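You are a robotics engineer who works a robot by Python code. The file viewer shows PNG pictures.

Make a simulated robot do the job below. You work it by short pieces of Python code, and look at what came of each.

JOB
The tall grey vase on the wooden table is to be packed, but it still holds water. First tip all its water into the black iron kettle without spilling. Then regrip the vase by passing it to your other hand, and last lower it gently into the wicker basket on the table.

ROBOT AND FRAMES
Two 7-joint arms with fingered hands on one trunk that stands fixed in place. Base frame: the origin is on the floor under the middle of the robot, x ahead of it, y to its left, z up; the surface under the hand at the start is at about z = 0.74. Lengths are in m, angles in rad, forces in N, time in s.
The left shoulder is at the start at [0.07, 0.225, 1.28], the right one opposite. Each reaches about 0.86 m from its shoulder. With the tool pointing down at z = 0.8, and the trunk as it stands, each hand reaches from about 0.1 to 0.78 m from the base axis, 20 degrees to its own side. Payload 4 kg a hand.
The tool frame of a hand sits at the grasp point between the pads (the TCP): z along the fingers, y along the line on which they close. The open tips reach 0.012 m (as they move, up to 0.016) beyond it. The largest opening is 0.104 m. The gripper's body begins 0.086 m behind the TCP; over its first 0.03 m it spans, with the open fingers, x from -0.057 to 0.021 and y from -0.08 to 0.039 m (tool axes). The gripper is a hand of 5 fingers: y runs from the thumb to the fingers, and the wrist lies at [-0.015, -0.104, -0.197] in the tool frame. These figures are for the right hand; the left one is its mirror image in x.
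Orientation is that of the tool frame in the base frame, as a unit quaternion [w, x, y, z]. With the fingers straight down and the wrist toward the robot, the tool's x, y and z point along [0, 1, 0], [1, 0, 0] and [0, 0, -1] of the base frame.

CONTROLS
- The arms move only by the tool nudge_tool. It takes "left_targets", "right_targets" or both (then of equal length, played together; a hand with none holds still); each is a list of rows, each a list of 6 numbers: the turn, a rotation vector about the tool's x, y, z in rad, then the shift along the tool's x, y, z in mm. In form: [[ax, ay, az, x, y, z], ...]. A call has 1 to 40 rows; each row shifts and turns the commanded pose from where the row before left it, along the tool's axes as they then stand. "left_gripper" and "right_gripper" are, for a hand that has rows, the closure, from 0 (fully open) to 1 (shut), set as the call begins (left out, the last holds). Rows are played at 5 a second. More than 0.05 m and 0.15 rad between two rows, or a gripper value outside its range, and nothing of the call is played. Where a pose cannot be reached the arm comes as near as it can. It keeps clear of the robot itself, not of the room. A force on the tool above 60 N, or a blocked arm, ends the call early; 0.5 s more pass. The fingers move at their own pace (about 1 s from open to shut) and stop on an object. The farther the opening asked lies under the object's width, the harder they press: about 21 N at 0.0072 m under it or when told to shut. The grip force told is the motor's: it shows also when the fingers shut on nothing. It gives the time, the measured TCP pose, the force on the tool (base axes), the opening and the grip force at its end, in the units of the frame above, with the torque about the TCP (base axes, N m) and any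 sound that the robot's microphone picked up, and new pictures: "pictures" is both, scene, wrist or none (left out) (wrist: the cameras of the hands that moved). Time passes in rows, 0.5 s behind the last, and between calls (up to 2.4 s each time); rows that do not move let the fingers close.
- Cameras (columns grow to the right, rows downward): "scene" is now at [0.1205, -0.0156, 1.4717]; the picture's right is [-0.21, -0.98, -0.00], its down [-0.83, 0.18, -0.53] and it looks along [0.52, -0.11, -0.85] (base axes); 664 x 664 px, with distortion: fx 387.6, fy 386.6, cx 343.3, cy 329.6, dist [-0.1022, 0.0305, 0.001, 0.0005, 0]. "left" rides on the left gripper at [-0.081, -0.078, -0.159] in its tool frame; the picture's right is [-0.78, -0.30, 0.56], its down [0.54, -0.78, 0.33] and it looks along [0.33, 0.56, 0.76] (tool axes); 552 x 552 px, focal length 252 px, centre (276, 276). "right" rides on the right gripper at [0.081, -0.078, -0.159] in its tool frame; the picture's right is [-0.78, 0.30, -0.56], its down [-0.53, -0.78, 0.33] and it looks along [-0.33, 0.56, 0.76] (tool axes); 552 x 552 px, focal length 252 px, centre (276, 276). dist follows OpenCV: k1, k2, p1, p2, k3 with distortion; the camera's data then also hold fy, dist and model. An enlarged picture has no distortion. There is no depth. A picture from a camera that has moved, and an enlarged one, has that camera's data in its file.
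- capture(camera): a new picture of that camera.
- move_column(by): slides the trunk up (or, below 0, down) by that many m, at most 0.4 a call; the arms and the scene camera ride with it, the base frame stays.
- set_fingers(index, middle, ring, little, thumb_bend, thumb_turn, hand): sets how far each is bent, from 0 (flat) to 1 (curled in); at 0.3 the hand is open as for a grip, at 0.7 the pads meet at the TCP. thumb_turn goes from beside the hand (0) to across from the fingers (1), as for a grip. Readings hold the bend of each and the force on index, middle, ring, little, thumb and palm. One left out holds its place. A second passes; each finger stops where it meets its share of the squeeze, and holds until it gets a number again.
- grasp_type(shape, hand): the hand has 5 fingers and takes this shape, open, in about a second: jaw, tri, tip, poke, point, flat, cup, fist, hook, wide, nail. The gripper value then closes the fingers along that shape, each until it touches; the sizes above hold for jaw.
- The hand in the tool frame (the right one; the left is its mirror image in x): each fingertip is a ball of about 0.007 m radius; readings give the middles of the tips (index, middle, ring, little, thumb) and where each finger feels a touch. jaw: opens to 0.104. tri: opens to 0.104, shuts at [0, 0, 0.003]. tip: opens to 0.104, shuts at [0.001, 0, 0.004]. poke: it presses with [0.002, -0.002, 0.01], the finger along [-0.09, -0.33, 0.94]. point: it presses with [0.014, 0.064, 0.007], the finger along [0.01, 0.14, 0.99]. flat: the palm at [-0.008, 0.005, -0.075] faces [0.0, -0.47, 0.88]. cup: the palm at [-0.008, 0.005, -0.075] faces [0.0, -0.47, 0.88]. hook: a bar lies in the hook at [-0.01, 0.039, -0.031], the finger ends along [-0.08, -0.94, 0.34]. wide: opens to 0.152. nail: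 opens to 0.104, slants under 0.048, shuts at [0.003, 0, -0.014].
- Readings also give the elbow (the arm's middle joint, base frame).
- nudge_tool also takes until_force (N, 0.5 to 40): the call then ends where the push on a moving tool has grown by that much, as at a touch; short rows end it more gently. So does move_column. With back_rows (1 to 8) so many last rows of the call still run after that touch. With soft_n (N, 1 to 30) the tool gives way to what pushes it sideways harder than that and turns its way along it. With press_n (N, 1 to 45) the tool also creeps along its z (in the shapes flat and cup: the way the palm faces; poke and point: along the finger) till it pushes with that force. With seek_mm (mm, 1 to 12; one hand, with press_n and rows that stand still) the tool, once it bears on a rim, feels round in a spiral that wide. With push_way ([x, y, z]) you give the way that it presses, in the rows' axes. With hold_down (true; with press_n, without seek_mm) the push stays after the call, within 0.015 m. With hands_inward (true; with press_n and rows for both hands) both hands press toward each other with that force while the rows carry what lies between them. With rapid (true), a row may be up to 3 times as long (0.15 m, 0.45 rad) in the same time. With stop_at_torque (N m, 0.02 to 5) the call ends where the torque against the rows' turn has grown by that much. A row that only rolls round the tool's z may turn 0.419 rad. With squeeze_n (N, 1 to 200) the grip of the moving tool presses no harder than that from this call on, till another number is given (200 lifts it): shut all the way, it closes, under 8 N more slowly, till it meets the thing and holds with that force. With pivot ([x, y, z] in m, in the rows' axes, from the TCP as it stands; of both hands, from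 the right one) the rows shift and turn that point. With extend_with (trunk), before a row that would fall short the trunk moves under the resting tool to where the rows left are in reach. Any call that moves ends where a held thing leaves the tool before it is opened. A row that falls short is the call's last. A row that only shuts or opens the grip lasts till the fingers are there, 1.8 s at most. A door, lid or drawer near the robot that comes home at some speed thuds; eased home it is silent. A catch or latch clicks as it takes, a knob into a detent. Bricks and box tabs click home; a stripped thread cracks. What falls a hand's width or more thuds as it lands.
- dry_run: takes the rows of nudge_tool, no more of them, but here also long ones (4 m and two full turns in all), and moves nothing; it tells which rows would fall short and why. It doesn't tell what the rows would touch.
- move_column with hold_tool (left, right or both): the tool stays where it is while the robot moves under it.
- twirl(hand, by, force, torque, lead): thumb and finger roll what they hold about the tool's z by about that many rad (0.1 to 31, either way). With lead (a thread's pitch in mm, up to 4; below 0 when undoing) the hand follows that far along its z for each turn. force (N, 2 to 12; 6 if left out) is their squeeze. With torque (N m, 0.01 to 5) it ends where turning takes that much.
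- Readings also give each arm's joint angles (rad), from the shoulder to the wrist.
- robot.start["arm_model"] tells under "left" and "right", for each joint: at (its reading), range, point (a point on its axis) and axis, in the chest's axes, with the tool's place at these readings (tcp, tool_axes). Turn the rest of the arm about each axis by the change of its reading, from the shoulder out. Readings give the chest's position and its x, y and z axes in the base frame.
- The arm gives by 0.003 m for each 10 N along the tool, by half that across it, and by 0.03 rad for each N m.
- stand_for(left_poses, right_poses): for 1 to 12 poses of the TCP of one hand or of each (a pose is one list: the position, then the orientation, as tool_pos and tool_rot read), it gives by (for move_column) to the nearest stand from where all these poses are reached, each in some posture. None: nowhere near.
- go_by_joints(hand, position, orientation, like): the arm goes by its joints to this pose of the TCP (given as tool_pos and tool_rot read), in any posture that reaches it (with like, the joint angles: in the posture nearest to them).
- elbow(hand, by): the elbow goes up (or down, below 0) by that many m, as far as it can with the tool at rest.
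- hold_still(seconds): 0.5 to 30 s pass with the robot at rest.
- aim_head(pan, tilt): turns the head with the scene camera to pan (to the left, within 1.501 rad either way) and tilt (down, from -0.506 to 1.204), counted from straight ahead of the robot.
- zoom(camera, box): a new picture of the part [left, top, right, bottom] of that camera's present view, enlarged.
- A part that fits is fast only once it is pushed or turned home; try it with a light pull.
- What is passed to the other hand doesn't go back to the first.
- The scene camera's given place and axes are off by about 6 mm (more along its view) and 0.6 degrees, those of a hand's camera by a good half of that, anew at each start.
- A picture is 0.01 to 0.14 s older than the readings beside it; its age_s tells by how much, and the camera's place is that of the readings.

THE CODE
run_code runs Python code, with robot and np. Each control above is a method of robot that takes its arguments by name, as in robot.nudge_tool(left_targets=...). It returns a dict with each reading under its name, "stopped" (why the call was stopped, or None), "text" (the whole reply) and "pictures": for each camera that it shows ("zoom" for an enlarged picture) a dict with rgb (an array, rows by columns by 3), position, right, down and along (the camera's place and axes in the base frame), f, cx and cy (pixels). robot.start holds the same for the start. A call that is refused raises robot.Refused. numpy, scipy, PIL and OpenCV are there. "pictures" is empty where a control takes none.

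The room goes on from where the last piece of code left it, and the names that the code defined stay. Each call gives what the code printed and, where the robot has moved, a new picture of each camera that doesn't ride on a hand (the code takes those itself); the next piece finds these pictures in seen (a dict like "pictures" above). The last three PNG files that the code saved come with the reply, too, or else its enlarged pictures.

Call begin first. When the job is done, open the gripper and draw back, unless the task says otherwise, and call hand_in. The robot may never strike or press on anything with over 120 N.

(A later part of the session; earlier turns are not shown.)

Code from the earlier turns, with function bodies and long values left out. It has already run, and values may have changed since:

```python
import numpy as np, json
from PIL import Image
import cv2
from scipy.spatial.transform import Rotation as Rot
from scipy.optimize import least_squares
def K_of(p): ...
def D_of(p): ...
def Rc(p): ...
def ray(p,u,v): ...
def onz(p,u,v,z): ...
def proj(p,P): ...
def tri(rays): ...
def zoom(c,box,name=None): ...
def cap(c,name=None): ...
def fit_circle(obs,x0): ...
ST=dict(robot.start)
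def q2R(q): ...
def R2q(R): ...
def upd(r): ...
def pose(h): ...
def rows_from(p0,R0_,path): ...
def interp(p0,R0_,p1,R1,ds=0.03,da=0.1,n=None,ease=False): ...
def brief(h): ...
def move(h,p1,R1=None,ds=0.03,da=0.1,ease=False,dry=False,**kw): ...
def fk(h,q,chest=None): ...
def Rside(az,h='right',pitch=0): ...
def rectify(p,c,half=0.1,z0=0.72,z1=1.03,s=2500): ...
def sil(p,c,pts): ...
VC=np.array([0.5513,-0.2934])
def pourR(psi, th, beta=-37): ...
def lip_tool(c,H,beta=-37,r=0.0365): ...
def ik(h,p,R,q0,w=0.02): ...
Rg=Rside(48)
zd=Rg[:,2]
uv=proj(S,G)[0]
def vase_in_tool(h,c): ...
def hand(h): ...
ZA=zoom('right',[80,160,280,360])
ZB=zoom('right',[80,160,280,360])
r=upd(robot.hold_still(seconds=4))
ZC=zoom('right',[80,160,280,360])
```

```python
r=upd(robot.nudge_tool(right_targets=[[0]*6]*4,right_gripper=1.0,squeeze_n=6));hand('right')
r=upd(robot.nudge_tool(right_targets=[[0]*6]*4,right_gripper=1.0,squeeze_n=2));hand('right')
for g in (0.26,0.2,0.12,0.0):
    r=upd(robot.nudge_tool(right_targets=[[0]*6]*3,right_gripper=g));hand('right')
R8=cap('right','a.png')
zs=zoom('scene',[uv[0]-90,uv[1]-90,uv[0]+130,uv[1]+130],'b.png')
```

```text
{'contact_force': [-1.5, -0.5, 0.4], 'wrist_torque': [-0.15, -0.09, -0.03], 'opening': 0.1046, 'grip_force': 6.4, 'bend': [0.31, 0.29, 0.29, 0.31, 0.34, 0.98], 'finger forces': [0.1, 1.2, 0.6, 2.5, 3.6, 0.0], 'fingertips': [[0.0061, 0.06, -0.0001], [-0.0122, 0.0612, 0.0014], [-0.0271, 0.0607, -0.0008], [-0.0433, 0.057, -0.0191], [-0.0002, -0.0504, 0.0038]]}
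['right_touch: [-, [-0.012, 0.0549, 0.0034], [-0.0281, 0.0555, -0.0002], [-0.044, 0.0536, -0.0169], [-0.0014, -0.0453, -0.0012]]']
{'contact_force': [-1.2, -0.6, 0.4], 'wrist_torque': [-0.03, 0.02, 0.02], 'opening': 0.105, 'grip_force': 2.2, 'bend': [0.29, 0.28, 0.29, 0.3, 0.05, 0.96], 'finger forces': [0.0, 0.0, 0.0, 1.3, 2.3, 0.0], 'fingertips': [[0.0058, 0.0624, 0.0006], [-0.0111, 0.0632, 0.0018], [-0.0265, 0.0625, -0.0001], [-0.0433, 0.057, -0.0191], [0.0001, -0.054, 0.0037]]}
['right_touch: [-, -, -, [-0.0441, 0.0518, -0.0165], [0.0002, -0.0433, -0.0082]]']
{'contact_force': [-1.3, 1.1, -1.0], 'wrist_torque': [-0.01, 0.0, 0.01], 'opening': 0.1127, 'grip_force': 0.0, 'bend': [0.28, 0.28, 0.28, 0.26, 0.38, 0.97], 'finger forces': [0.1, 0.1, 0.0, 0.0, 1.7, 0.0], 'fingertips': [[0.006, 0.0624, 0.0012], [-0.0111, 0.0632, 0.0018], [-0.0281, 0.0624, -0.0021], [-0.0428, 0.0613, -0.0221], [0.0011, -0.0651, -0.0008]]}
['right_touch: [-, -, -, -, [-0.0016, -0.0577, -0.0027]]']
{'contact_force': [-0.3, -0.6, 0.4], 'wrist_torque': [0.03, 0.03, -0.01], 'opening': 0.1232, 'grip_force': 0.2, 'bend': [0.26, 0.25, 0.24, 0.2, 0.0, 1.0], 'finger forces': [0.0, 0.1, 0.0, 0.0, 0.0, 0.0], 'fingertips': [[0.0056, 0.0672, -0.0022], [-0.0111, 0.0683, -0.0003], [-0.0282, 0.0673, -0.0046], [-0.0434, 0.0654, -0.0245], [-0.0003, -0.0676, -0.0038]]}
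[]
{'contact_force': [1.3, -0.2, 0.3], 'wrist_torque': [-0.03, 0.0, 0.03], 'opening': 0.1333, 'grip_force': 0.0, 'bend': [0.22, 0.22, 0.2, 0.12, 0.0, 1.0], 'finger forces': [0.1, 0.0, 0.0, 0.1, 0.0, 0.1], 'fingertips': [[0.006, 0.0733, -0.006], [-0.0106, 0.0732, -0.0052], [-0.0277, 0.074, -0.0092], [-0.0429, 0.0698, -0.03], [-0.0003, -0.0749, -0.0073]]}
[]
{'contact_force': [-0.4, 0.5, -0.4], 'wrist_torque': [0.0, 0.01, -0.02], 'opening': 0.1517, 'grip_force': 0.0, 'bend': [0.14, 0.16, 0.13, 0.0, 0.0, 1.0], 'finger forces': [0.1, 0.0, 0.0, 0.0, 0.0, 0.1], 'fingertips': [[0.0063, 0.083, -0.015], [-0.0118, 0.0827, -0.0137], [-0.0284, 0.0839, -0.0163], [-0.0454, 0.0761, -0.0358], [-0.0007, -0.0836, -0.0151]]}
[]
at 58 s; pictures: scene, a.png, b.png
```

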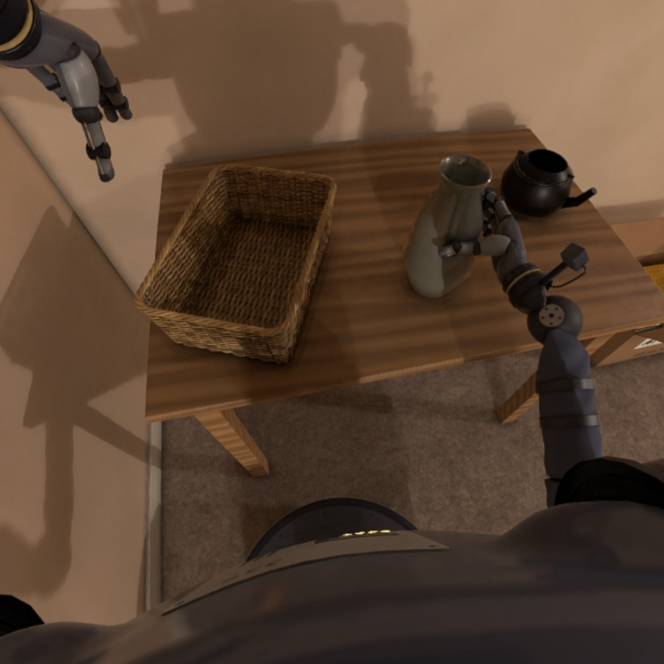

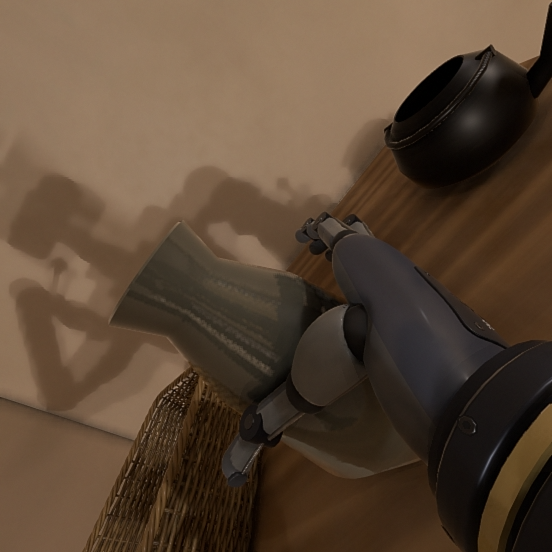

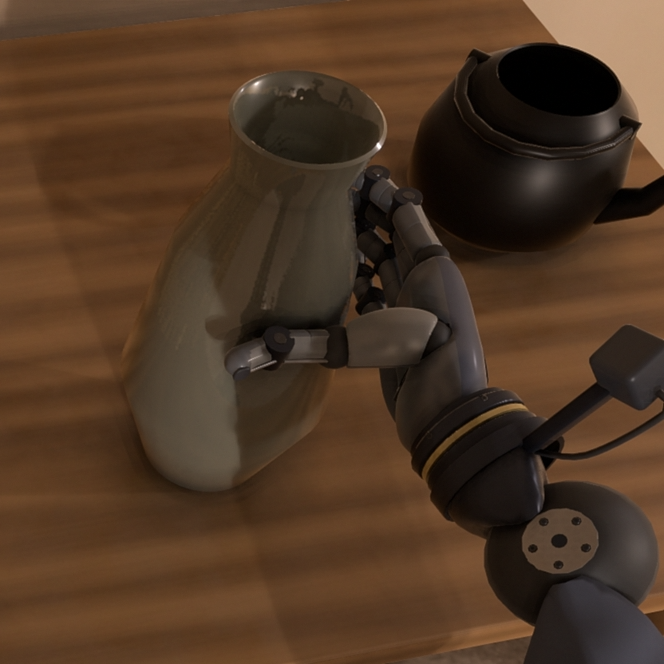

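```python
PROF=np.array([[0,0.039],[0.068,0.064],[0.170,0.050],[0.221,0.029],[0.252,0.0372]])
a=onz(zs,308,120,0.992);b=onz(zs,322,99,0.992);print(a,b,VC+(a-b)[:2])
sil(R8,VC+(a-b)[:2],[(179,221),(109,321),(216,258),(165,335)])
VC2=VC+(a-b)[:2]
print(vase_in_tool('right',VC2))
yd=Rg[:,1]
r=move('right',np.r_[VC2,0.959]-0.003*yd+0.002*zd,Rg,ds=0.01,ease=True)
print(vase_in_tool('right',VC2));hand('right')
for i in range(16):
    if max(ST['right_finger forces'])>0.35: break
    r=upd(robot.nudge_tool(right_targets=[[0,0,0,0,0,2]]))
    print(vase_in_tool('right',VC2),ST['right_finger forces'],ST['right_contact_force'])
hand('right')
R8=cap('right','a.png')
zs=zoom('scene',[uv[0]-90,uv[1]-120,uv[0]+130,uv[1]+100],'b.png')
```

```text
[ 0.5391 -0.2823  0.992 ] [ 0.553  -0.2952  0.992 ] [ 0.5374 -0.2805]
(179, 221) r 0.0346 z 0.9948
(109, 321) r 0.0353 z 0.9941
(216, 258) r 0.0280 z 0.9641
(165, 335) r 0.0290 z 0.9646
[-0.     -0.0135 -0.0001]
err mm [-0.2473 -0.1844 -0.8   ] rad [ 0.0024 -0.002  -0.0003]
right t 60.6 stop None pos [0.5363, -0.2772, 0.9582] rot [-0.288, 0.645, 0.287, 0.647] 
  F [0.1, -0.6, -0.5] T [-0.01, -0.01, 0.03] open 0.1517 grip 0.0 
  q [-0.12, 0.225, 0.316, 2.133, 0.941, -0.597, 1.009] elb [0.0487, -0.306, 0.8102] chest [0.0002, 0.0002, 1.1314]
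[ 0.      0.0031 -0.0017]
{'contact_force': [0.1, -0.6, -0.5], 'wrist_torque': [-0.01, -0.01, 0.03], 'opening': 0.1517, 'grip_force': 0.0, 'bend': [0.14, 0.16, 0.13, 0.0, 0.0, 1.0], 'finger forces': [0.0, 0.0, 0.0, 0.0, 0.0, 0.0], 'fingertips': [[0.0063, 0.083, -0.015], [-0.0118, 0.0827, -0.0137], [-0.0284, 0.0839, -0.0163], [-0.0454, 0.0761, -0.0358], [-0.0007, -0.0836, -0.0151]]}
[]
[ 0.      0.0016 -0.003 ] [0.0, 0.1, 0.0, 0.1, 0.1, 0.1] [0.6, 0.5, 0.1]
[ 0.      0.0028 -0.0057] [0.0, 0.0, 0.0, 0.0, 0.0, 0.0] [0.4, -0.5, -0.4]
[ 0.      0.0015 -0.0066] [0.1, 0.0, 0.0, 0.0, 0.0, 0.0] [-0.2, 0.2, -0.2]
[ 0.      0.0021 -0.0094] [0.0, 0.0, 0.1, 0.0, 0.0, 0.2] [-0.6, -0.3, -0.4]
[ 0.      0.0033 -0.0128] [0.1, 0.0, 0.1, 0.1, 0.1, 0.0] [-0.3, 0.2, 0.3]
[ 0.      0.0026 -0.0144] [0.1, 0.1, 0.1, 0.0, 0.0, 0.1] [-1.0, -0.6, 0.8]
[ 0.0001  0.0026 -0.0147] [0.0, 0.0, 0.0, 0.1, 0.0, 0.0] [-0.3, -0.2, 0.4]
[ 0.0001  0.0032 -0.0182] [0.0, 0.0, 0.0, 0.0, 0.0, 0.0] [0.0, -0.7, 0.2]
[ 0.0001  0.0024 -0.0191] [0.1, 0.0, 0.0, 0.1, 0.1, 0.0] [-1.1, 0.6, -0.6]
[ 0.      0.0027 -0.0214] [0.1, 0.0, 0.0, 1.6, 0.0, 0.0] [-0.5, -1.0, -0.3]
{'contact_force': [-0.5, -1.0, -0.3], 'wrist_torque': [-0.12, 0.0, 0.02], 'opening': 0.1517, 'grip_force': 0.0, 'bend': [0.14, 0.16, 0.13, 0.0, 0.0, 1.0], 'finger forces': [0.1, 0.0, 0.0, 1.6, 0.0, 0.0], 'fingertips': [[0.0063, 0.083, -0.015], [-0.0118, 0.0827, -0.0137], [-0.0284, 0.0839, -0.0163], [-0.0457, 0.0768, -0.0363], [-0.0007, -0.0836, -0.0151]]}
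['right_touch: [-, -, -, [-0.0484, 0.0372, -0.0588], -]']
at 66 s; pictures: scene, a.png, b.png
```

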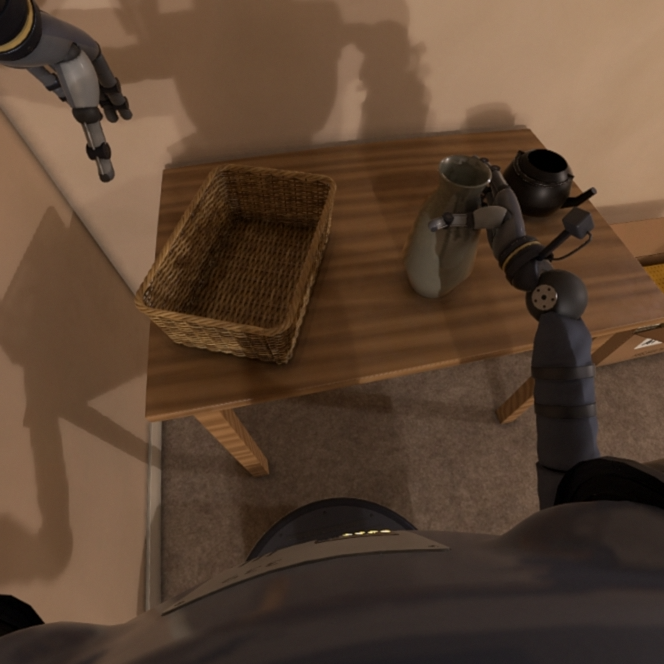

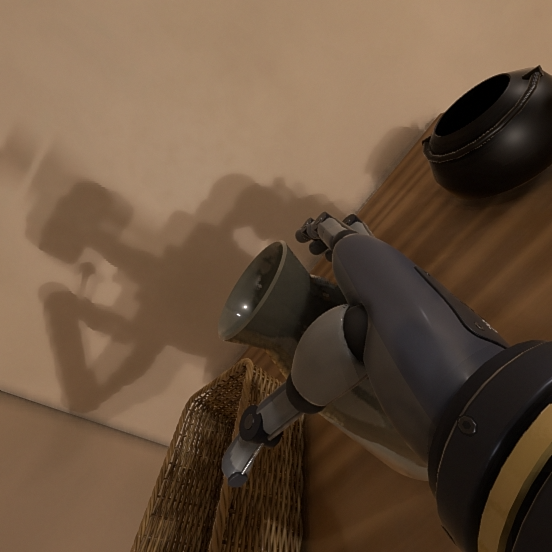

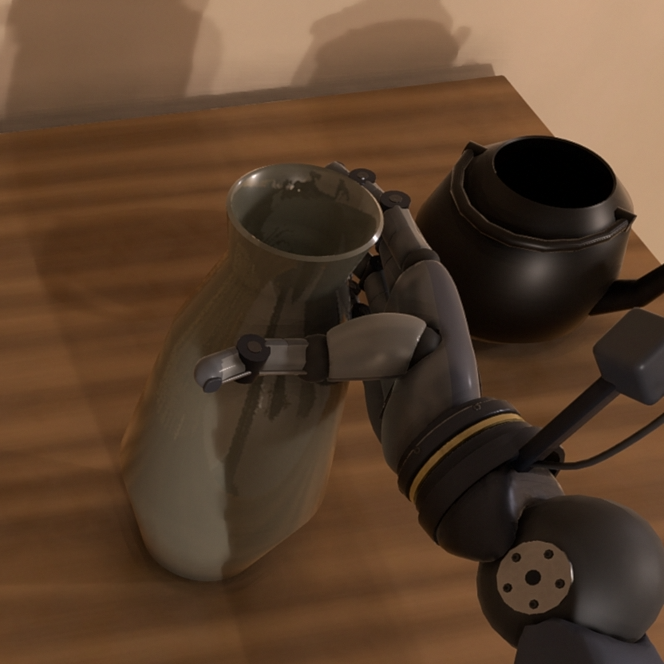

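```python
r=upd(robot.nudge_tool(right_targets=[[0]*6]*12,right_gripper=1.0,squeeze_n=4));hand('right')
r=upd(robot.nudge_tool(right_targets=[[0]*6]*6,right_gripper=1.0,squeeze_n=4));hand('right')
r=upd(robot.nudge_tool(right_targets=[[0]*6]*8,right_gripper=1.0,squeeze_n=200));hand('right');brief('right')
R9=cap('right','a.png')
zs=zoom('scene',[uv[0]-90,uv[1]-120,uv[0]+130,uv[1]+100],'b.png')
```

```text
{'contact_force': [-1.1, 1.2, 1.1], 'wrist_torque': [-0.12, -0.03, 0.01], 'opening': 0.0568, 'grip_force': 4.1, 'bend': [0.36, 0.44, 0.35, 0.0, 0.59, 1.0], 'finger forces': [0.1, 1.2, 1.5, 0.8, 4.7, 0.0], 'fingertips': [[0.0061, 0.05, 0.0048], [-0.0102, 0.0411, 0.0031], [-0.0268, 0.0527, 0.0001], [-0.0473, 0.0778, -0.0381], [0.0003, -0.0233, 0.0029]]}
['right_touch: [-, [-0.0135, 0.0363, 0.0002], [-0.0304, 0.0514, -0.0215], [-0.0481, 0.0381, -0.0602], [-0.0028, -0.0202, -0.0058]]']
{'contact_force': [-0.2, 1.6, 1.4], 'wrist_torque': [-0.06, -0.04, -0.03], 'opening': 0.0569, 'grip_force': 4.2, 'bend': [0.36, 0.44, 0.36, 0.0, 0.59, 1.0], 'finger forces': [0.0, 1.1, 1.4, 1.0, 4.5, 0.0], 'fingertips': [[0.0061, 0.05, 0.0048], [-0.0102, 0.0411, 0.0031], [-0.0268, 0.0527, 0.0001], [-0.0473, 0.0778, -0.0381], [0.0003, -0.0233, 0.0029]]}
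['right_touch: [-, [-0.0132, 0.0365, 0.0], [-0.0318, 0.0508, -0.0214], [-0.0478, 0.0372, -0.0601], [-0.0019, -0.0212, -0.0048]]']
{'contact_force': [-0.7, 1.7, 2.2], 'wrist_torque': [-0.08, -0.04, 0.05], 'opening': 0.0529, 'grip_force': 21.5, 'bend': [0.39, 0.45, 0.36, 0.0, 0.6, 1.0], 'finger forces': [9.8, 4.8, 4.5, 1.9, 20.4, 0.0], 'fingertips': [[0.0057, 0.046, 0.0048], [-0.0105, 0.0394, 0.0038], [-0.0257, 0.0522, 0.0004], [-0.046, 0.079, -0.0392], [0.001, -0.0212, 0.0035]]}
['right_touch: [[0.0096, 0.0401, -0.0203], [-0.0123, 0.0361, 0.0011], [-0.0305, 0.0517, -0.0218], [-0.0483, 0.0383, -0.06], [-0.0017, -0.0199, -0.0058]]']
right t 76.1 stop None pos [0.5512, -0.2627, 0.9567] rot [-0.286, 0.645, 0.288, 0.648] 
  F [-0.7, 1.7, 2.2] T [-0.08, -0.04, 0.05] open 0.0529 grip 21.5 
  q [-0.082, 0.209, 0.265, 2.114, 0.86, -0.586, 1.049] elb [0.0637, -0.2989, 0.8075] chest [-0.0001, 0.0008, 1.1316]
at 76 s; pictures: scene, a.png, b.png
```

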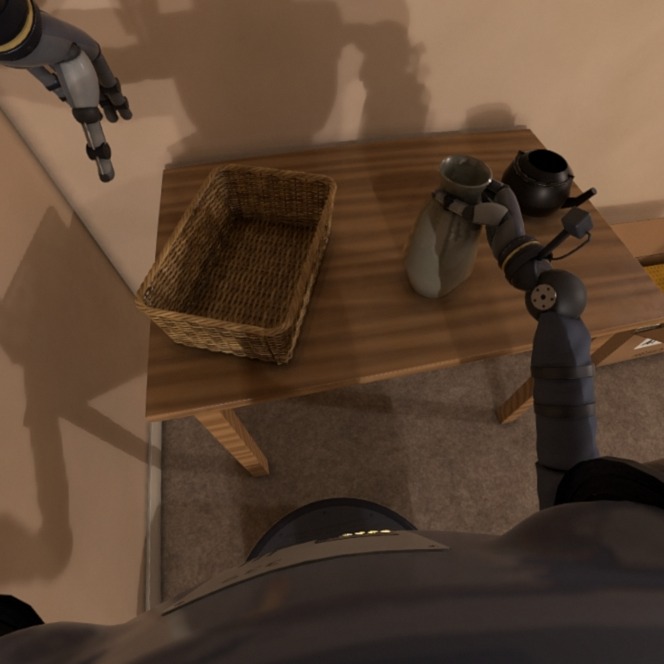

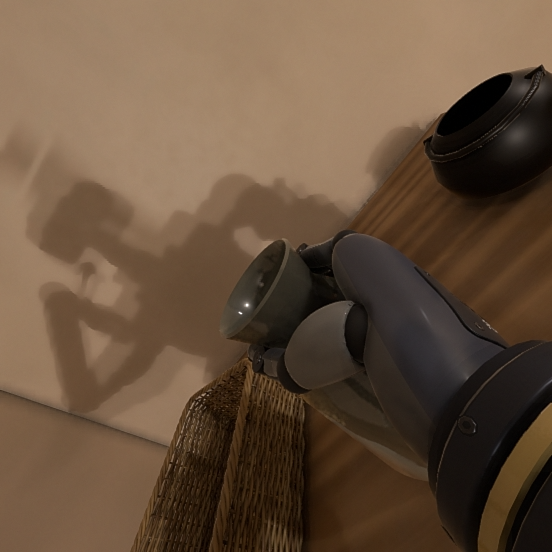

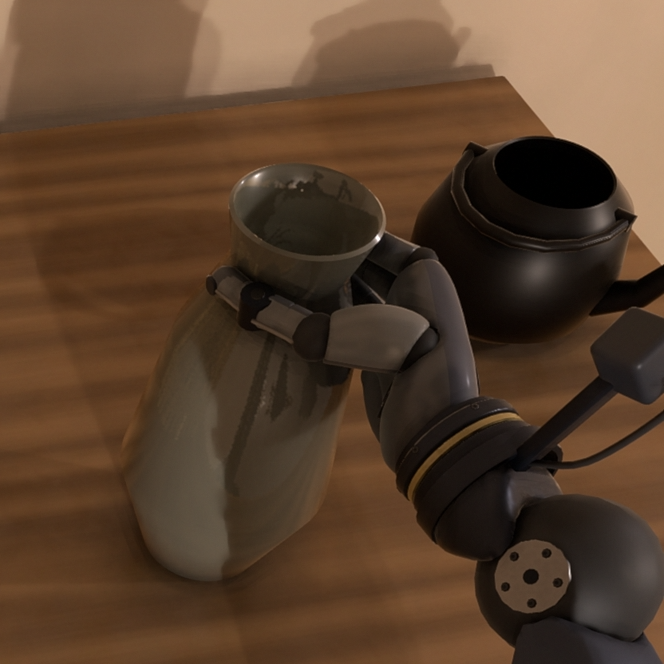

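```python
BX=[190,220,450,480]
ZA=zoom('right',BX)
r=upd(robot.nudge_tool(right_targets=[[0,0,0,2,0,0]]*7+[[0]*6]*3));hand('right');brief('right');print(ST['right_mean force'])
ZB=zoom('right',BX)
r=upd(robot.hold_still(seconds=5));hand('right');print(ST['right_mean force'])
ZC=zoom('right',BX)
Image.fromarray(np.hstack([ZA['rgb'],ZB['rgb'],ZC['rgb']])).save('a.png')
zs=zoom('scene',[uv[0]-90,uv[1]-120,uv[0]+130,uv[1]+100],'b.png')
```

```text
{'contact_force': [0.7, 0.2, -8.6], 'wrist_torque': [0.19, -0.03, 0.03], 'opening': 0.0524, 'grip_force': 20.6, 'bend': [0.37, 0.47, 0.37, 0.0, 0.59, 1.0], 'finger forces': [14.9, 3.9, 4.0, 0.9, 20.5, 0.0], 'fingertips': [[0.0052, 0.0485, 0.0049], [-0.011, 0.0371, 0.0037], [-0.0269, 0.0509, -0.0001], [-0.0471, 0.0785, -0.0388], [-0.0012, -0.0198, 0.0021]]}
['right_touch: [[0.0089, 0.0369, -0.0368], [-0.0132, 0.0342, 0.0011], [-0.0313, 0.0502, -0.0217], [-0.0506, 0.0387, -0.0606], [-0.0019, -0.0193, -0.0074]]']
right t 79.2 stop None pos [0.5499, -0.2619, 0.9724] rot [-0.289, 0.645, 0.286, 0.647] 
  F [0.7, 0.2, -8.6] T [0.19, -0.03, 0.03] open 0.0524 grip 20.6 
  q [-0.058, 0.201, 0.281, 2.149, 0.827, -0.642, 1.093] elb [0.0713, -0.2946, 0.8088] chest [0.0017, -0.0008, 1.13]
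[0.2, -0.04, -8.8]
{'contact_force': [0.0, 0.3, -8.7], 'wrist_torque': [0.2, -0.11, -0.01], 'opening': 0.0516, 'grip_force': 20.8, 'bend': [0.39, 0.47, 0.37, 0.0, 0.6, 1.0], 'finger forces': [11.7, 4.2, 4.1, 0.3, 17.0, 0.1], 'fingertips': [[0.0052, 0.0464, 0.0044], [-0.0115, 0.0377, 0.0042], [-0.028, 0.0506, 0.0002], [-0.0471, 0.0785, -0.0388], [0.0005, -0.019, 0.0024]]}
['right_touch: [[0.009, 0.0399, -0.0218], [-0.0129, 0.0342, 0.0006], [-0.0307, 0.0498, -0.0227], [-0.0496, 0.0382, -0.0622], [0.0, -0.0191, -0.0064]]']
[-0.12, 0.08, -8.78]
at 84 s; pictures: scene, a.png, b.png
```

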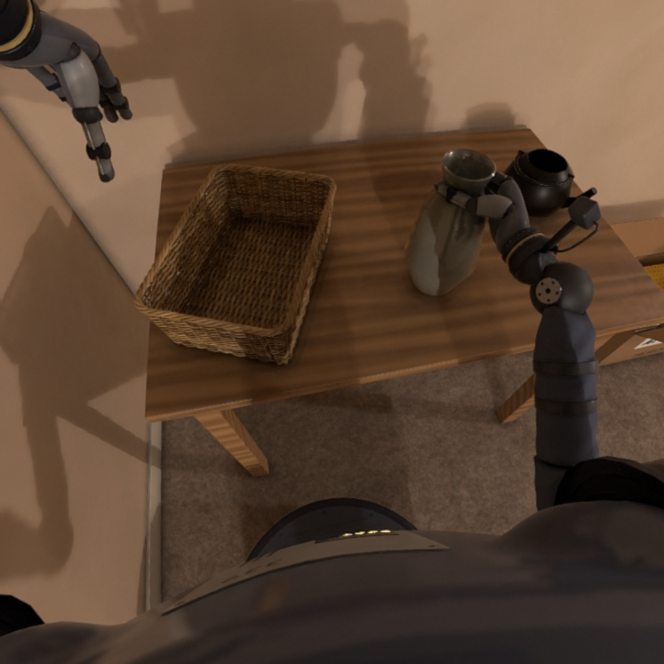

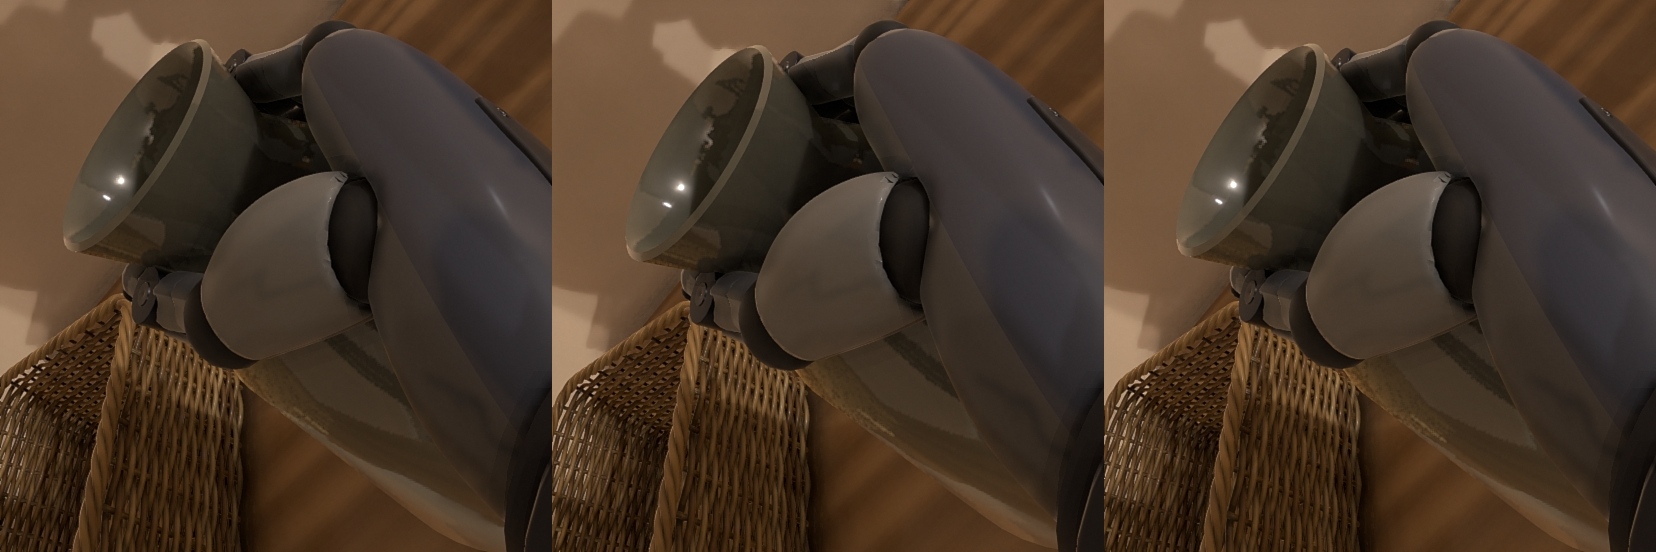

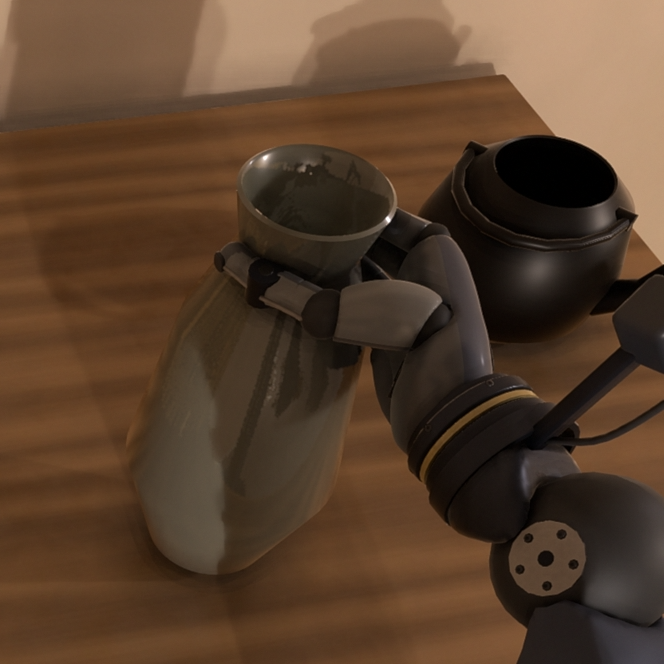

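```python
def rot_about(p,R,piv,axis,ang,n,shift=np.zeros(3),ease=True):
    out=[]
    for i in range(1,n+1):
        s=i/n
        if ease: s=3*s*s-2*s**3
        Q=Rot.from_rotvec(np.array(axis)*ang*s).as_matrix()
        out.append((piv+Q@(p-piv)+np.array(shift)*s,Q@R))
    return out
def play(h,path,**kw):
    p,R=pose(h);rows=rows_from(p,R,path)
    for i in range(0,len(rows),40):
        r=upd(robot.nudge_tool(**{h+'_targets':rows[i:i+40]},**kw))
        if r['stopped']: print(r['text']);break
    p,R=pose(h);print('err mm',(p-path[-1][0])*1000,'rad',Rot.from_matrix(R@path[-1][1].T).as_rotvec())
    return r
def wrench(h,n=4):
    Fs=[];Ts=[]
    for i in range(n):
        r=upd(robot.hold_still(seconds=0.5));Fs.append(r[h+'_mean force']);Ts.append(r[h+'_wrist_torque'])
    p,R=pose(h);F=np.mean(Fs,0);T=np.mean(Ts,0)
    print('F',F,'T',T,'com offset xy',np.array([T[1],-T[0]])/-F[2]);return F,T
p,R=pose('right');Rup=R.copy()
b=np.radians(-37);dt=R@np.array([0,np.cos(b),np.sin(b)]);dt[2]=0;dt/=np.linalg.norm(dt);ax=np.cross([0,0,1.],dt)
piv=p+R@np.array([-0.222,0.009,-0.018])+0.039*dt
print(dt,piv)
ims=[ZC['rgb']]
for k in range(2):
    p,R=pose('right')
    sh=np.array([0,0.025,0.004])
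    r=play('right',rot_about(p,R,piv,ax,np.radians(20),10,sh));piv=piv+sh
    hand('right');wrench('right',2);hand('right')
    ims.append(zoom('right',BX)['rgb'])
    if ST['stopped']:break
brief('right')
Image.fromarray(np.hstack(ims)).save('a.png')
zs=zoom('scene',[380,120,620,360],'b.png')
```

```text
[ 0.1905 -0.9817  0.    ] [ 0.5528 -0.3196  0.748 ]
err mm [ 0.8851 -0.3158  1.6544] rad [-0.0069  0.0005 -0.0001]
{'contact_force': [0.6, 0.0, -8.7], 'wrist_torque': [-0.24, -0.14, -0.04], 'opening': 0.0513, 'grip_force': 21.1, 'bend': [0.39, 0.47, 0.37, 0.0, 0.61, 1.0], 'finger forces': [9.3, 4.1, 4.7, 6.3, 18.7, 0.0], 'fingertips': [[0.0052, 0.0464, 0.0044], [-0.0118, 0.0378, 0.0043], [-0.028, 0.0506, 0.0002], [-0.0455, 0.078, -0.0378], [-0.0013, -0.0185, 0.0032]]}
['right_touch: [[0.0091, 0.0401, -0.0216], [-0.0129, 0.0343, 0.0009], [-0.0305, 0.0509, -0.0228], [-0.0486, 0.0362, -0.0607], [-0.001, -0.0192, -0.0073]]']
F [-0.045 -0.125 -8.79 ] T [-0.195 -0.115  0.01 ] com offset xy [-0.0131  0.0222]
{'contact_force': [0.7, -0.3, -8.8], 'wrist_torque': [-0.19, -0.12, 0.02], 'opening': 0.0526, 'grip_force': 20.8, 'bend': [0.36, 0.47, 0.37, 0.0, 0.61, 1.0], 'finger forces': [14.0, 3.5, 3.7, 5.4, 21.0, 0.0], 'fingertips': [[0.0065, 0.05, 0.0054], [-0.0111, 0.0371, 0.0041], [-0.028, 0.0506, 0.0002], [-0.0467, 0.0772, -0.0374], [-0.0007, -0.0199, 0.0029]]}
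['right_touch: [[0.01, 0.0361, -0.0358], [-0.0137, 0.0339, 0.0012], [-0.0306, 0.0495, -0.0236], [-0.0501, 0.037, -0.0615], [-0.0012, -0.0198, -0.0071]]']
err mm [-1.2598  0.6393 -1.0992] rad [0.0013 0.0029 0.0041]
{'contact_force': [-0.3, 0.1, -9.1], 'wrist_torque': [-0.58, -0.24, -0.01], 'opening': 0.0522, 'grip_force': 20.6, 'bend': [0.35, 0.47, 0.37, 0.0, 0.6, 1.0], 'finger forces': [15.9, 3.4, 4.7, 5.6, 22.8, 0.1], 'fingertips': [[0.0057, 0.0508, 0.0049], [-0.0111, 0.0371, 0.0041], [-0.028, 0.0506, 0.0002], [-0.0474, 0.0785, -0.0407], [-0.002, -0.0195, 0.0026]]}
['right_touch: [[0.0093, 0.0359, -0.0353], [-0.0128, 0.032, 0.0018], [-0.031, 0.0498, -0.0233], [-0.05, 0.0392, -0.0618], [-0.0008, -0.0201, -0.0069]]']
F [-0.19   0.055 -8.855] T [-0.59 -0.23  0.01] com offset xy [-0.026   0.0666]
{'contact_force': [0.6, -0.5, -8.9], 'wrist_torque': [-0.59, -0.23, 0.03], 'opening': 0.0522, 'grip_force': 20.8, 'bend': [0.35, 0.47, 0.37, 0.0, 0.6, 1.0], 'finger forces': [16.4, 3.1, 5.6, 3.0, 22.8, 0.0], 'fingertips': [[0.0057, 0.0508, 0.0049], [-0.0111, 0.0371, 0.0041], [-0.028, 0.0506, 0.0002], [-0.0476, 0.0765, -0.0382], [-0.002, -0.0195, 0.0026]]}
['right_touch: [[0.0104, 0.0357, -0.0366], [-0.0129, 0.0333, 0.0001], [-0.0304, 0.0507, -0.0246], [-0.0504, 0.0378, -0.0631], [-0.0013, -0.0197, -0.0066]]']
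right t 90.7 stop None pos [0.5815, -0.3673, 0.9629] rot [-0.506, 0.554, 0.034, 0.66] 
  F [0.6, -0.5, -8.9] T [-0.59, -0.23, 0.03] open 0.0522 grip 20.8 
  q [0.059, 0.209, 0.487, 1.878, 1.194, -0.75, 1.396] elb [0.1039, -0.3045, 0.8119] chest [0.0019, -0.001, 1.1299]
at 91 s; pictures: scene, a.png, b.png
```

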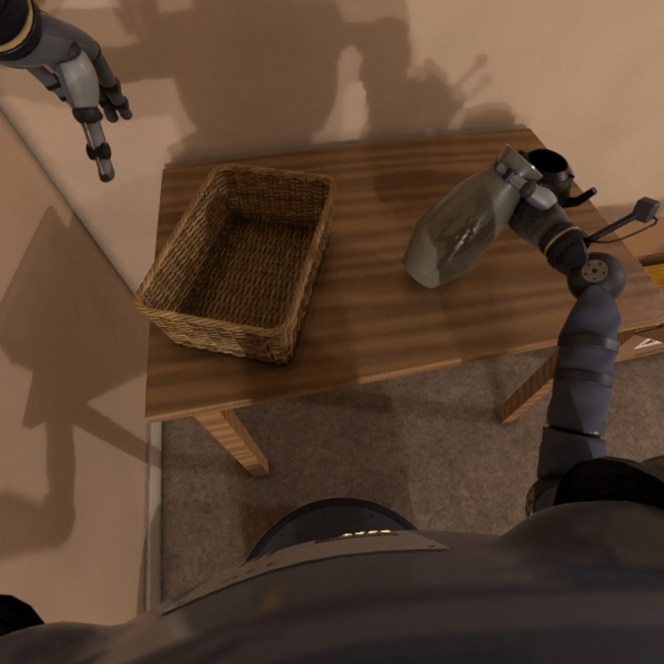

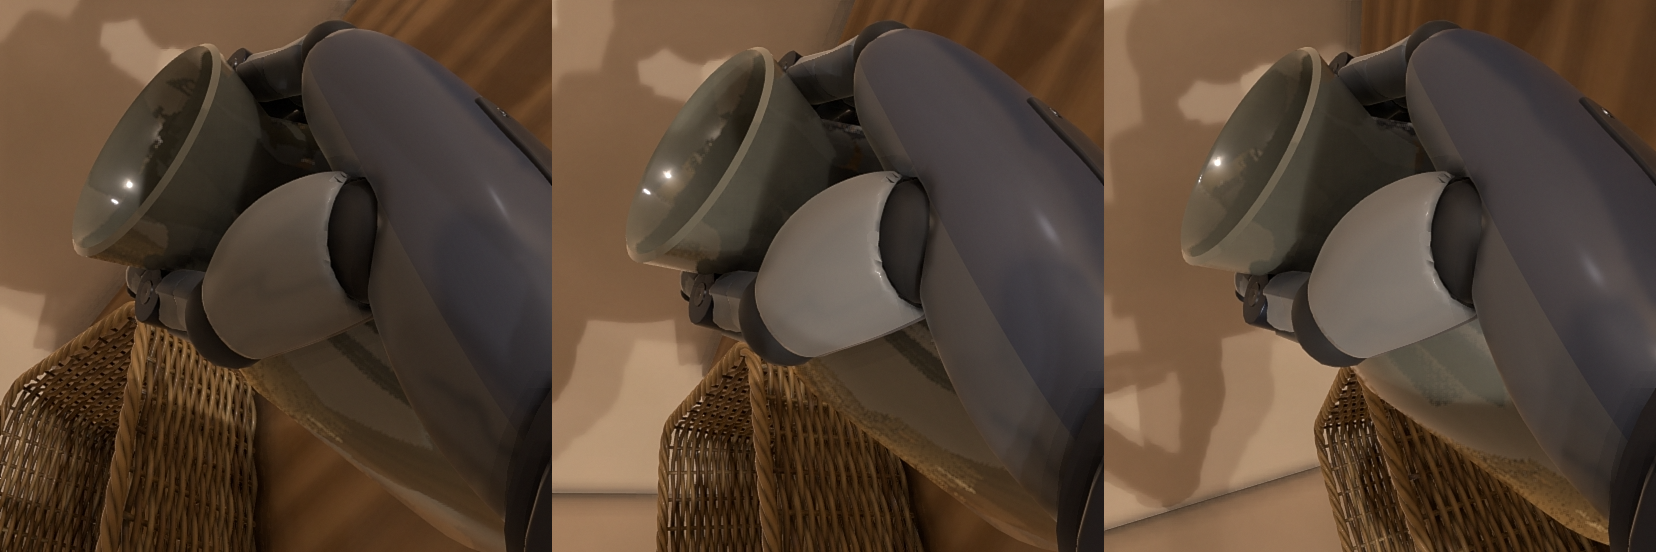

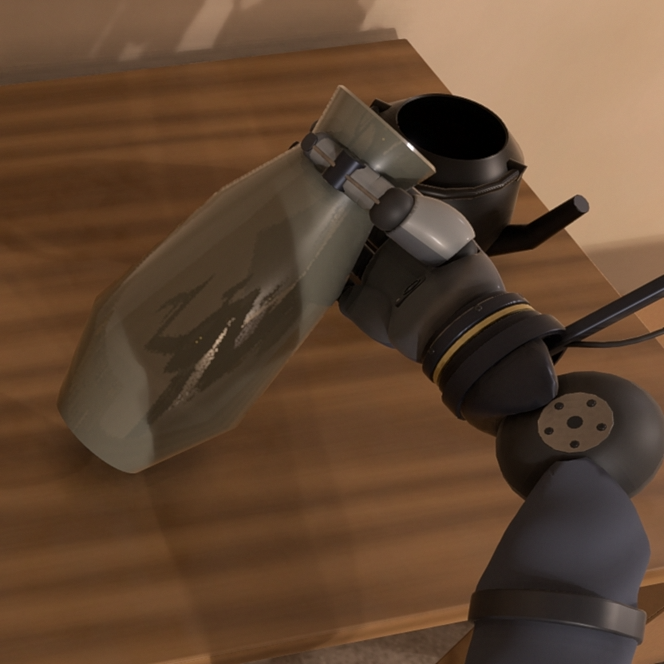

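```python
def retained(th,w=0.003):
    zs_=np.arange(w,0.252,0.001);rr=np.interp(zs_,PROF[:,0],PROF[:,1])-w
    t=np.radians(th)
    lev=max((0.221*np.cos(t)-(0.029-w)*np.sin(t)),(0.252*np.cos(t)-(0.0372-w)*np.sin(t)))
    a=np.clip((zs_*np.cos(t)-lev)/np.sin(t)/rr,-1,1)
    return (rr**2*(np.arccos(a)-a*np.sqrt(1-a*a))).sum()*0.001*1e6
print([(t,round(retained(t))) for t in (50,60,65,70,75,80,85,90,95,100,105,110,113)])
def vase_pts(x):
    # x: rim centre (3), axis rotvec(3 -> only dir)
    a=x[3:6]/np.linalg.norm(x[3:6]);e1=np.cross(a,[0.3,0.2,0.9]);e1/=np.linalg.norm(e1);e2=np.cross(a,e1)
    t=np.linspace(0,2*np.pi,120,endpoint=False)
    return [x[:3]+a*(h-0.252)+r*(np.cos(t)[:,None]*e1+np.sin(t)[:,None]*e2) for h,r in PROF]
def sil_res(p,x,pts):
    rings=[proj(p,P).astype(np.float32) for P in vase_pts(x)]
    hulls=[cv2.convexHull(np.vstack([rings[i],rings[i+1]])) for i in range(4)]
    return [max(cv2.pointPolygonTest(h,(float(u),float(v)),True) for h in hulls) for u,v in pts]
def rim_res(p,x,pts):
    h=cv2.convexHull(proj(p,vase_pts(x)[4]).astype(np.float32))
    return [cv2.pointPolygonTest(h,(float(u),float(v)),True) for u,v in pts]
def fit_vase(x0,sils,rims):
    def res(x):
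        o=[]
        for p,pts in sils:o+=sil_res(p,x,pts)
        for p,pts in rims:o+=rim_res(p,x,pts)
        return np.r_[o,(np.linalg.norm(x[3:])-1)*100]
    s=least_squares(res,x0,diff_step=None,jac=lambda x:np.array([(res(x+e*2e-4)-res(x-e*2e-4))/4e-4 for e in np.eye(6)]).T)
    print('res',np.abs(s.fun).max(),s.fun.std());return s.x
def draw(p,x):
    im=p['rgb'].copy()
    for P in vase_pts(x):cv2.polylines(im,[proj(p,P).round().astype(np.int32)],True,(0,255,0),1)
    return im
p,R=pose('right');ZH=zoom('right',BX)
x0=np.r_[p+R@np.array([0.030,0.009,-0.018]),R[:,0]]
x=fit_vase(x0,[(zs,[(339,86),(312,131),(219,192),(97,297),(58,403),(80,443),(135,472),(235,430),(300,348),(436,168)]),(ZH,[(262,385),(340,452),(430,510),(500,543)])],
 [(ZH,[(205,47),(160,80),(115,140),(85,205),(78,248),(95,263),(140,228),(185,165),(212,100),(218,62)])])
print('rim',x[:3],'axis',x[3:],'tool',R.T@(x[:3]-p),R.T@x[3:])
Image.fromarray(draw(ZH,x)).save('a.png');Image.fromarray(draw(zs,x)).save('b.png')
```

```text
[(50, 1611), (60, 1481), (65, 1352), (70, 1168), (75, 930), (80, 716), (85, 506), (90, 313), (95, 158), (100, 61), (105, 19), (110, 11), (113, 12)]
res 5.8148412430532055 1.9890661932792963
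rim [ 0.5718 -0.4001  0.9762] axis [ 0.1271 -0.6055  0.7856] tool [ 0.0296  0.0022 -0.0215] [ 0.9995 -0.0217  0.0233]
at 91 s; pictures: a.png, b.png
```

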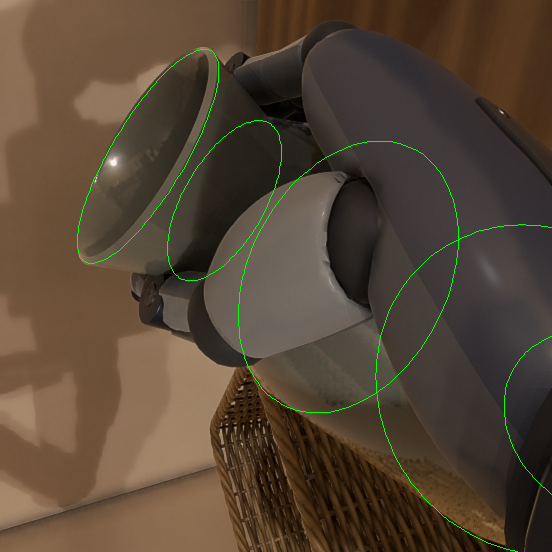

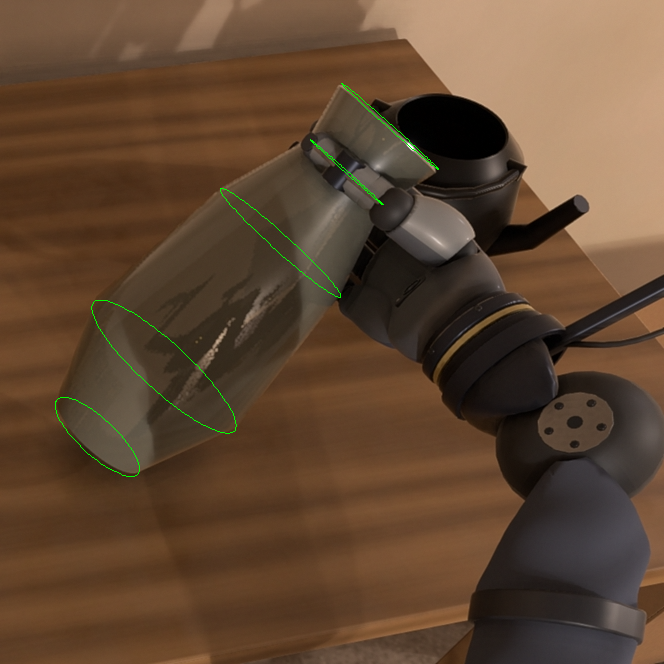

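```python
ims=[ZH['rgb']]
piv=x[:3]-0.252*x[3:]+0.039*(R@np.array([0,np.cos(b),np.sin(b)]));print(piv)
for k,(ang,sh) in enumerate([(17,[0,0.02,0.012]),(15,[0,0.01,0.018])]):
    p,R=pose('right');sh=np.array(sh)
    r=play('right',rot_about(p,R,piv,ax,np.radians(ang),12,sh));piv=piv+sh
    hand('right');F,T=wrench('right',2);hand('right')
    ims.append(zoom('right',BX)['rgb'])
    if ST['stopped'] or F[2]>-8:break
brief('right')
Image.fromarray(np.hstack(ims)).save('a.png')
zs=zoom('scene',[380,120,620,360],'b.png')
```

```text
[ 0.5454 -0.2768  0.7532]
err mm [-1.2859  2.1927 -0.7617] rad [-0.0025 -0.0022 -0.0042]
{'contact_force': [0.4, -0.5, -8.9], 'wrist_torque': [-0.82, -0.31, -0.02], 'opening': 0.0522, 'grip_force': 20.6, 'bend': [0.37, 0.47, 0.38, 0.0, 0.61, 1.0], 'finger forces': [11.5, 3.5, 6.0, 9.0, 20.1, 0.0], 'fingertips': [[0.0057, 0.0486, 0.005], [-0.0111, 0.0371, 0.0041], [-0.028, 0.0506, 0.0002], [-0.0484, 0.0794, -0.039], [-0.0004, -0.0185, 0.002]]}
['right_touch: [[0.0096, 0.0372, -0.0364], [-0.0132, 0.0332, -0.0003], [-0.0313, 0.0514, -0.024], [-0.049, 0.0386, -0.064], [0.0013, -0.019, -0.0085]]']
F [-0.365  0.11  -8.67 ] T [-0.795 -0.295  0.02 ] com offset xy [-0.034   0.0917]
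{'contact_force': [0.2, -0.1, -9.7], 'wrist_torque': [-0.8, -0.27, 0.04], 'opening': 0.0522, 'grip_force': 21.0, 'bend': [0.36, 0.47, 0.38, 0.0, 0.61, 1.0], 'finger forces': [11.8, 3.4, 6.7, 7.8, 20.4, 0.0], 'fingertips': [[0.0064, 0.05, 0.0048], [-0.0111, 0.0371, 0.0041], [-0.026, 0.0496, 0.0003], [-0.0466, 0.0784, -0.0391], [-0.0009, -0.019, 0.0033]]}
['right_touch: [[0.0098, 0.0372, -0.0358], [-0.0129, 0.0339, -0.0003], [-0.0309, 0.0512, -0.0245], [-0.0486, 0.0387, -0.0638], [0.0004, -0.0186, -0.0081]]']
err mm [ 0.4048 -0.2785  0.1329] rad [ 0.0007 -0.0041  0.0008]
{'contact_force': [-0.2, -0.5, -8.7], 'wrist_torque': [-0.94, -0.3, 0.0], 'opening': 0.0512, 'grip_force': 21.0, 'bend': [0.39, 0.47, 0.38, 0.0, 0.61, 1.0], 'finger forces': [8.7, 4.0, 5.4, 13.1, 19.2, 0.1], 'fingertips': [[0.0047, 0.0465, 0.0058], [-0.0111, 0.0371, 0.0041], [-0.0281, 0.0493, 0.0003], [-0.0471, 0.0781, -0.0399], [0.0004, -0.0194, 0.003]]}
['right_touch: [[0.0078, 0.0401, -0.0212], [-0.0131, 0.0325, 0.0013], [-0.0316, 0.0495, -0.0244], [-0.0497, 0.0376, -0.063], [0.0014, -0.0191, -0.0085]]']
F [ 0.005 -0.18  -9.2  ] T [-0.93  -0.335 -0.005] com offset xy [-0.0364  0.1011]
{'contact_force': [-0.3, -0.2, -8.8], 'wrist_torque': [-0.92, -0.33, -0.02], 'opening': 0.0512, 'grip_force': 21.3, 'bend': [0.39, 0.47, 0.38, 0.0, 0.61, 1.0], 'finger forces': [8.5, 3.9, 6.0, 13.4, 19.6, 0.0], 'fingertips': [[0.0047, 0.0465, 0.0058], [-0.0111, 0.0371, 0.0041], [-0.0281, 0.0488, -0.0002], [-0.0471, 0.0781, -0.0399], [0.0004, -0.0194, 0.003]]}
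['right_touch: [[0.0076, 0.0402, -0.0212], [-0.0134, 0.0331, 0.0012], [-0.0305, 0.0497, -0.0239], [-0.0488, 0.0387, -0.0628], [0.0006, -0.019, -0.008]]']
right t 98.2 stop None pos [0.599, -0.4301, 0.9105] rot [0.637, -0.43, 0.171, -0.617] 
  F [-0.3, -0.2, -8.8] T [-0.92, -0.33, -0.02] open 0.0512 grip 21.3 
  q [0.113, 0.215, 0.56, 1.616, 1.431, -0.778, 1.618] elb [0.1213, -0.3058, 0.8156] chest [0.0011, -0.0004, 1.1296]
at 98 s; pictures: scene, a.png, b.png
```

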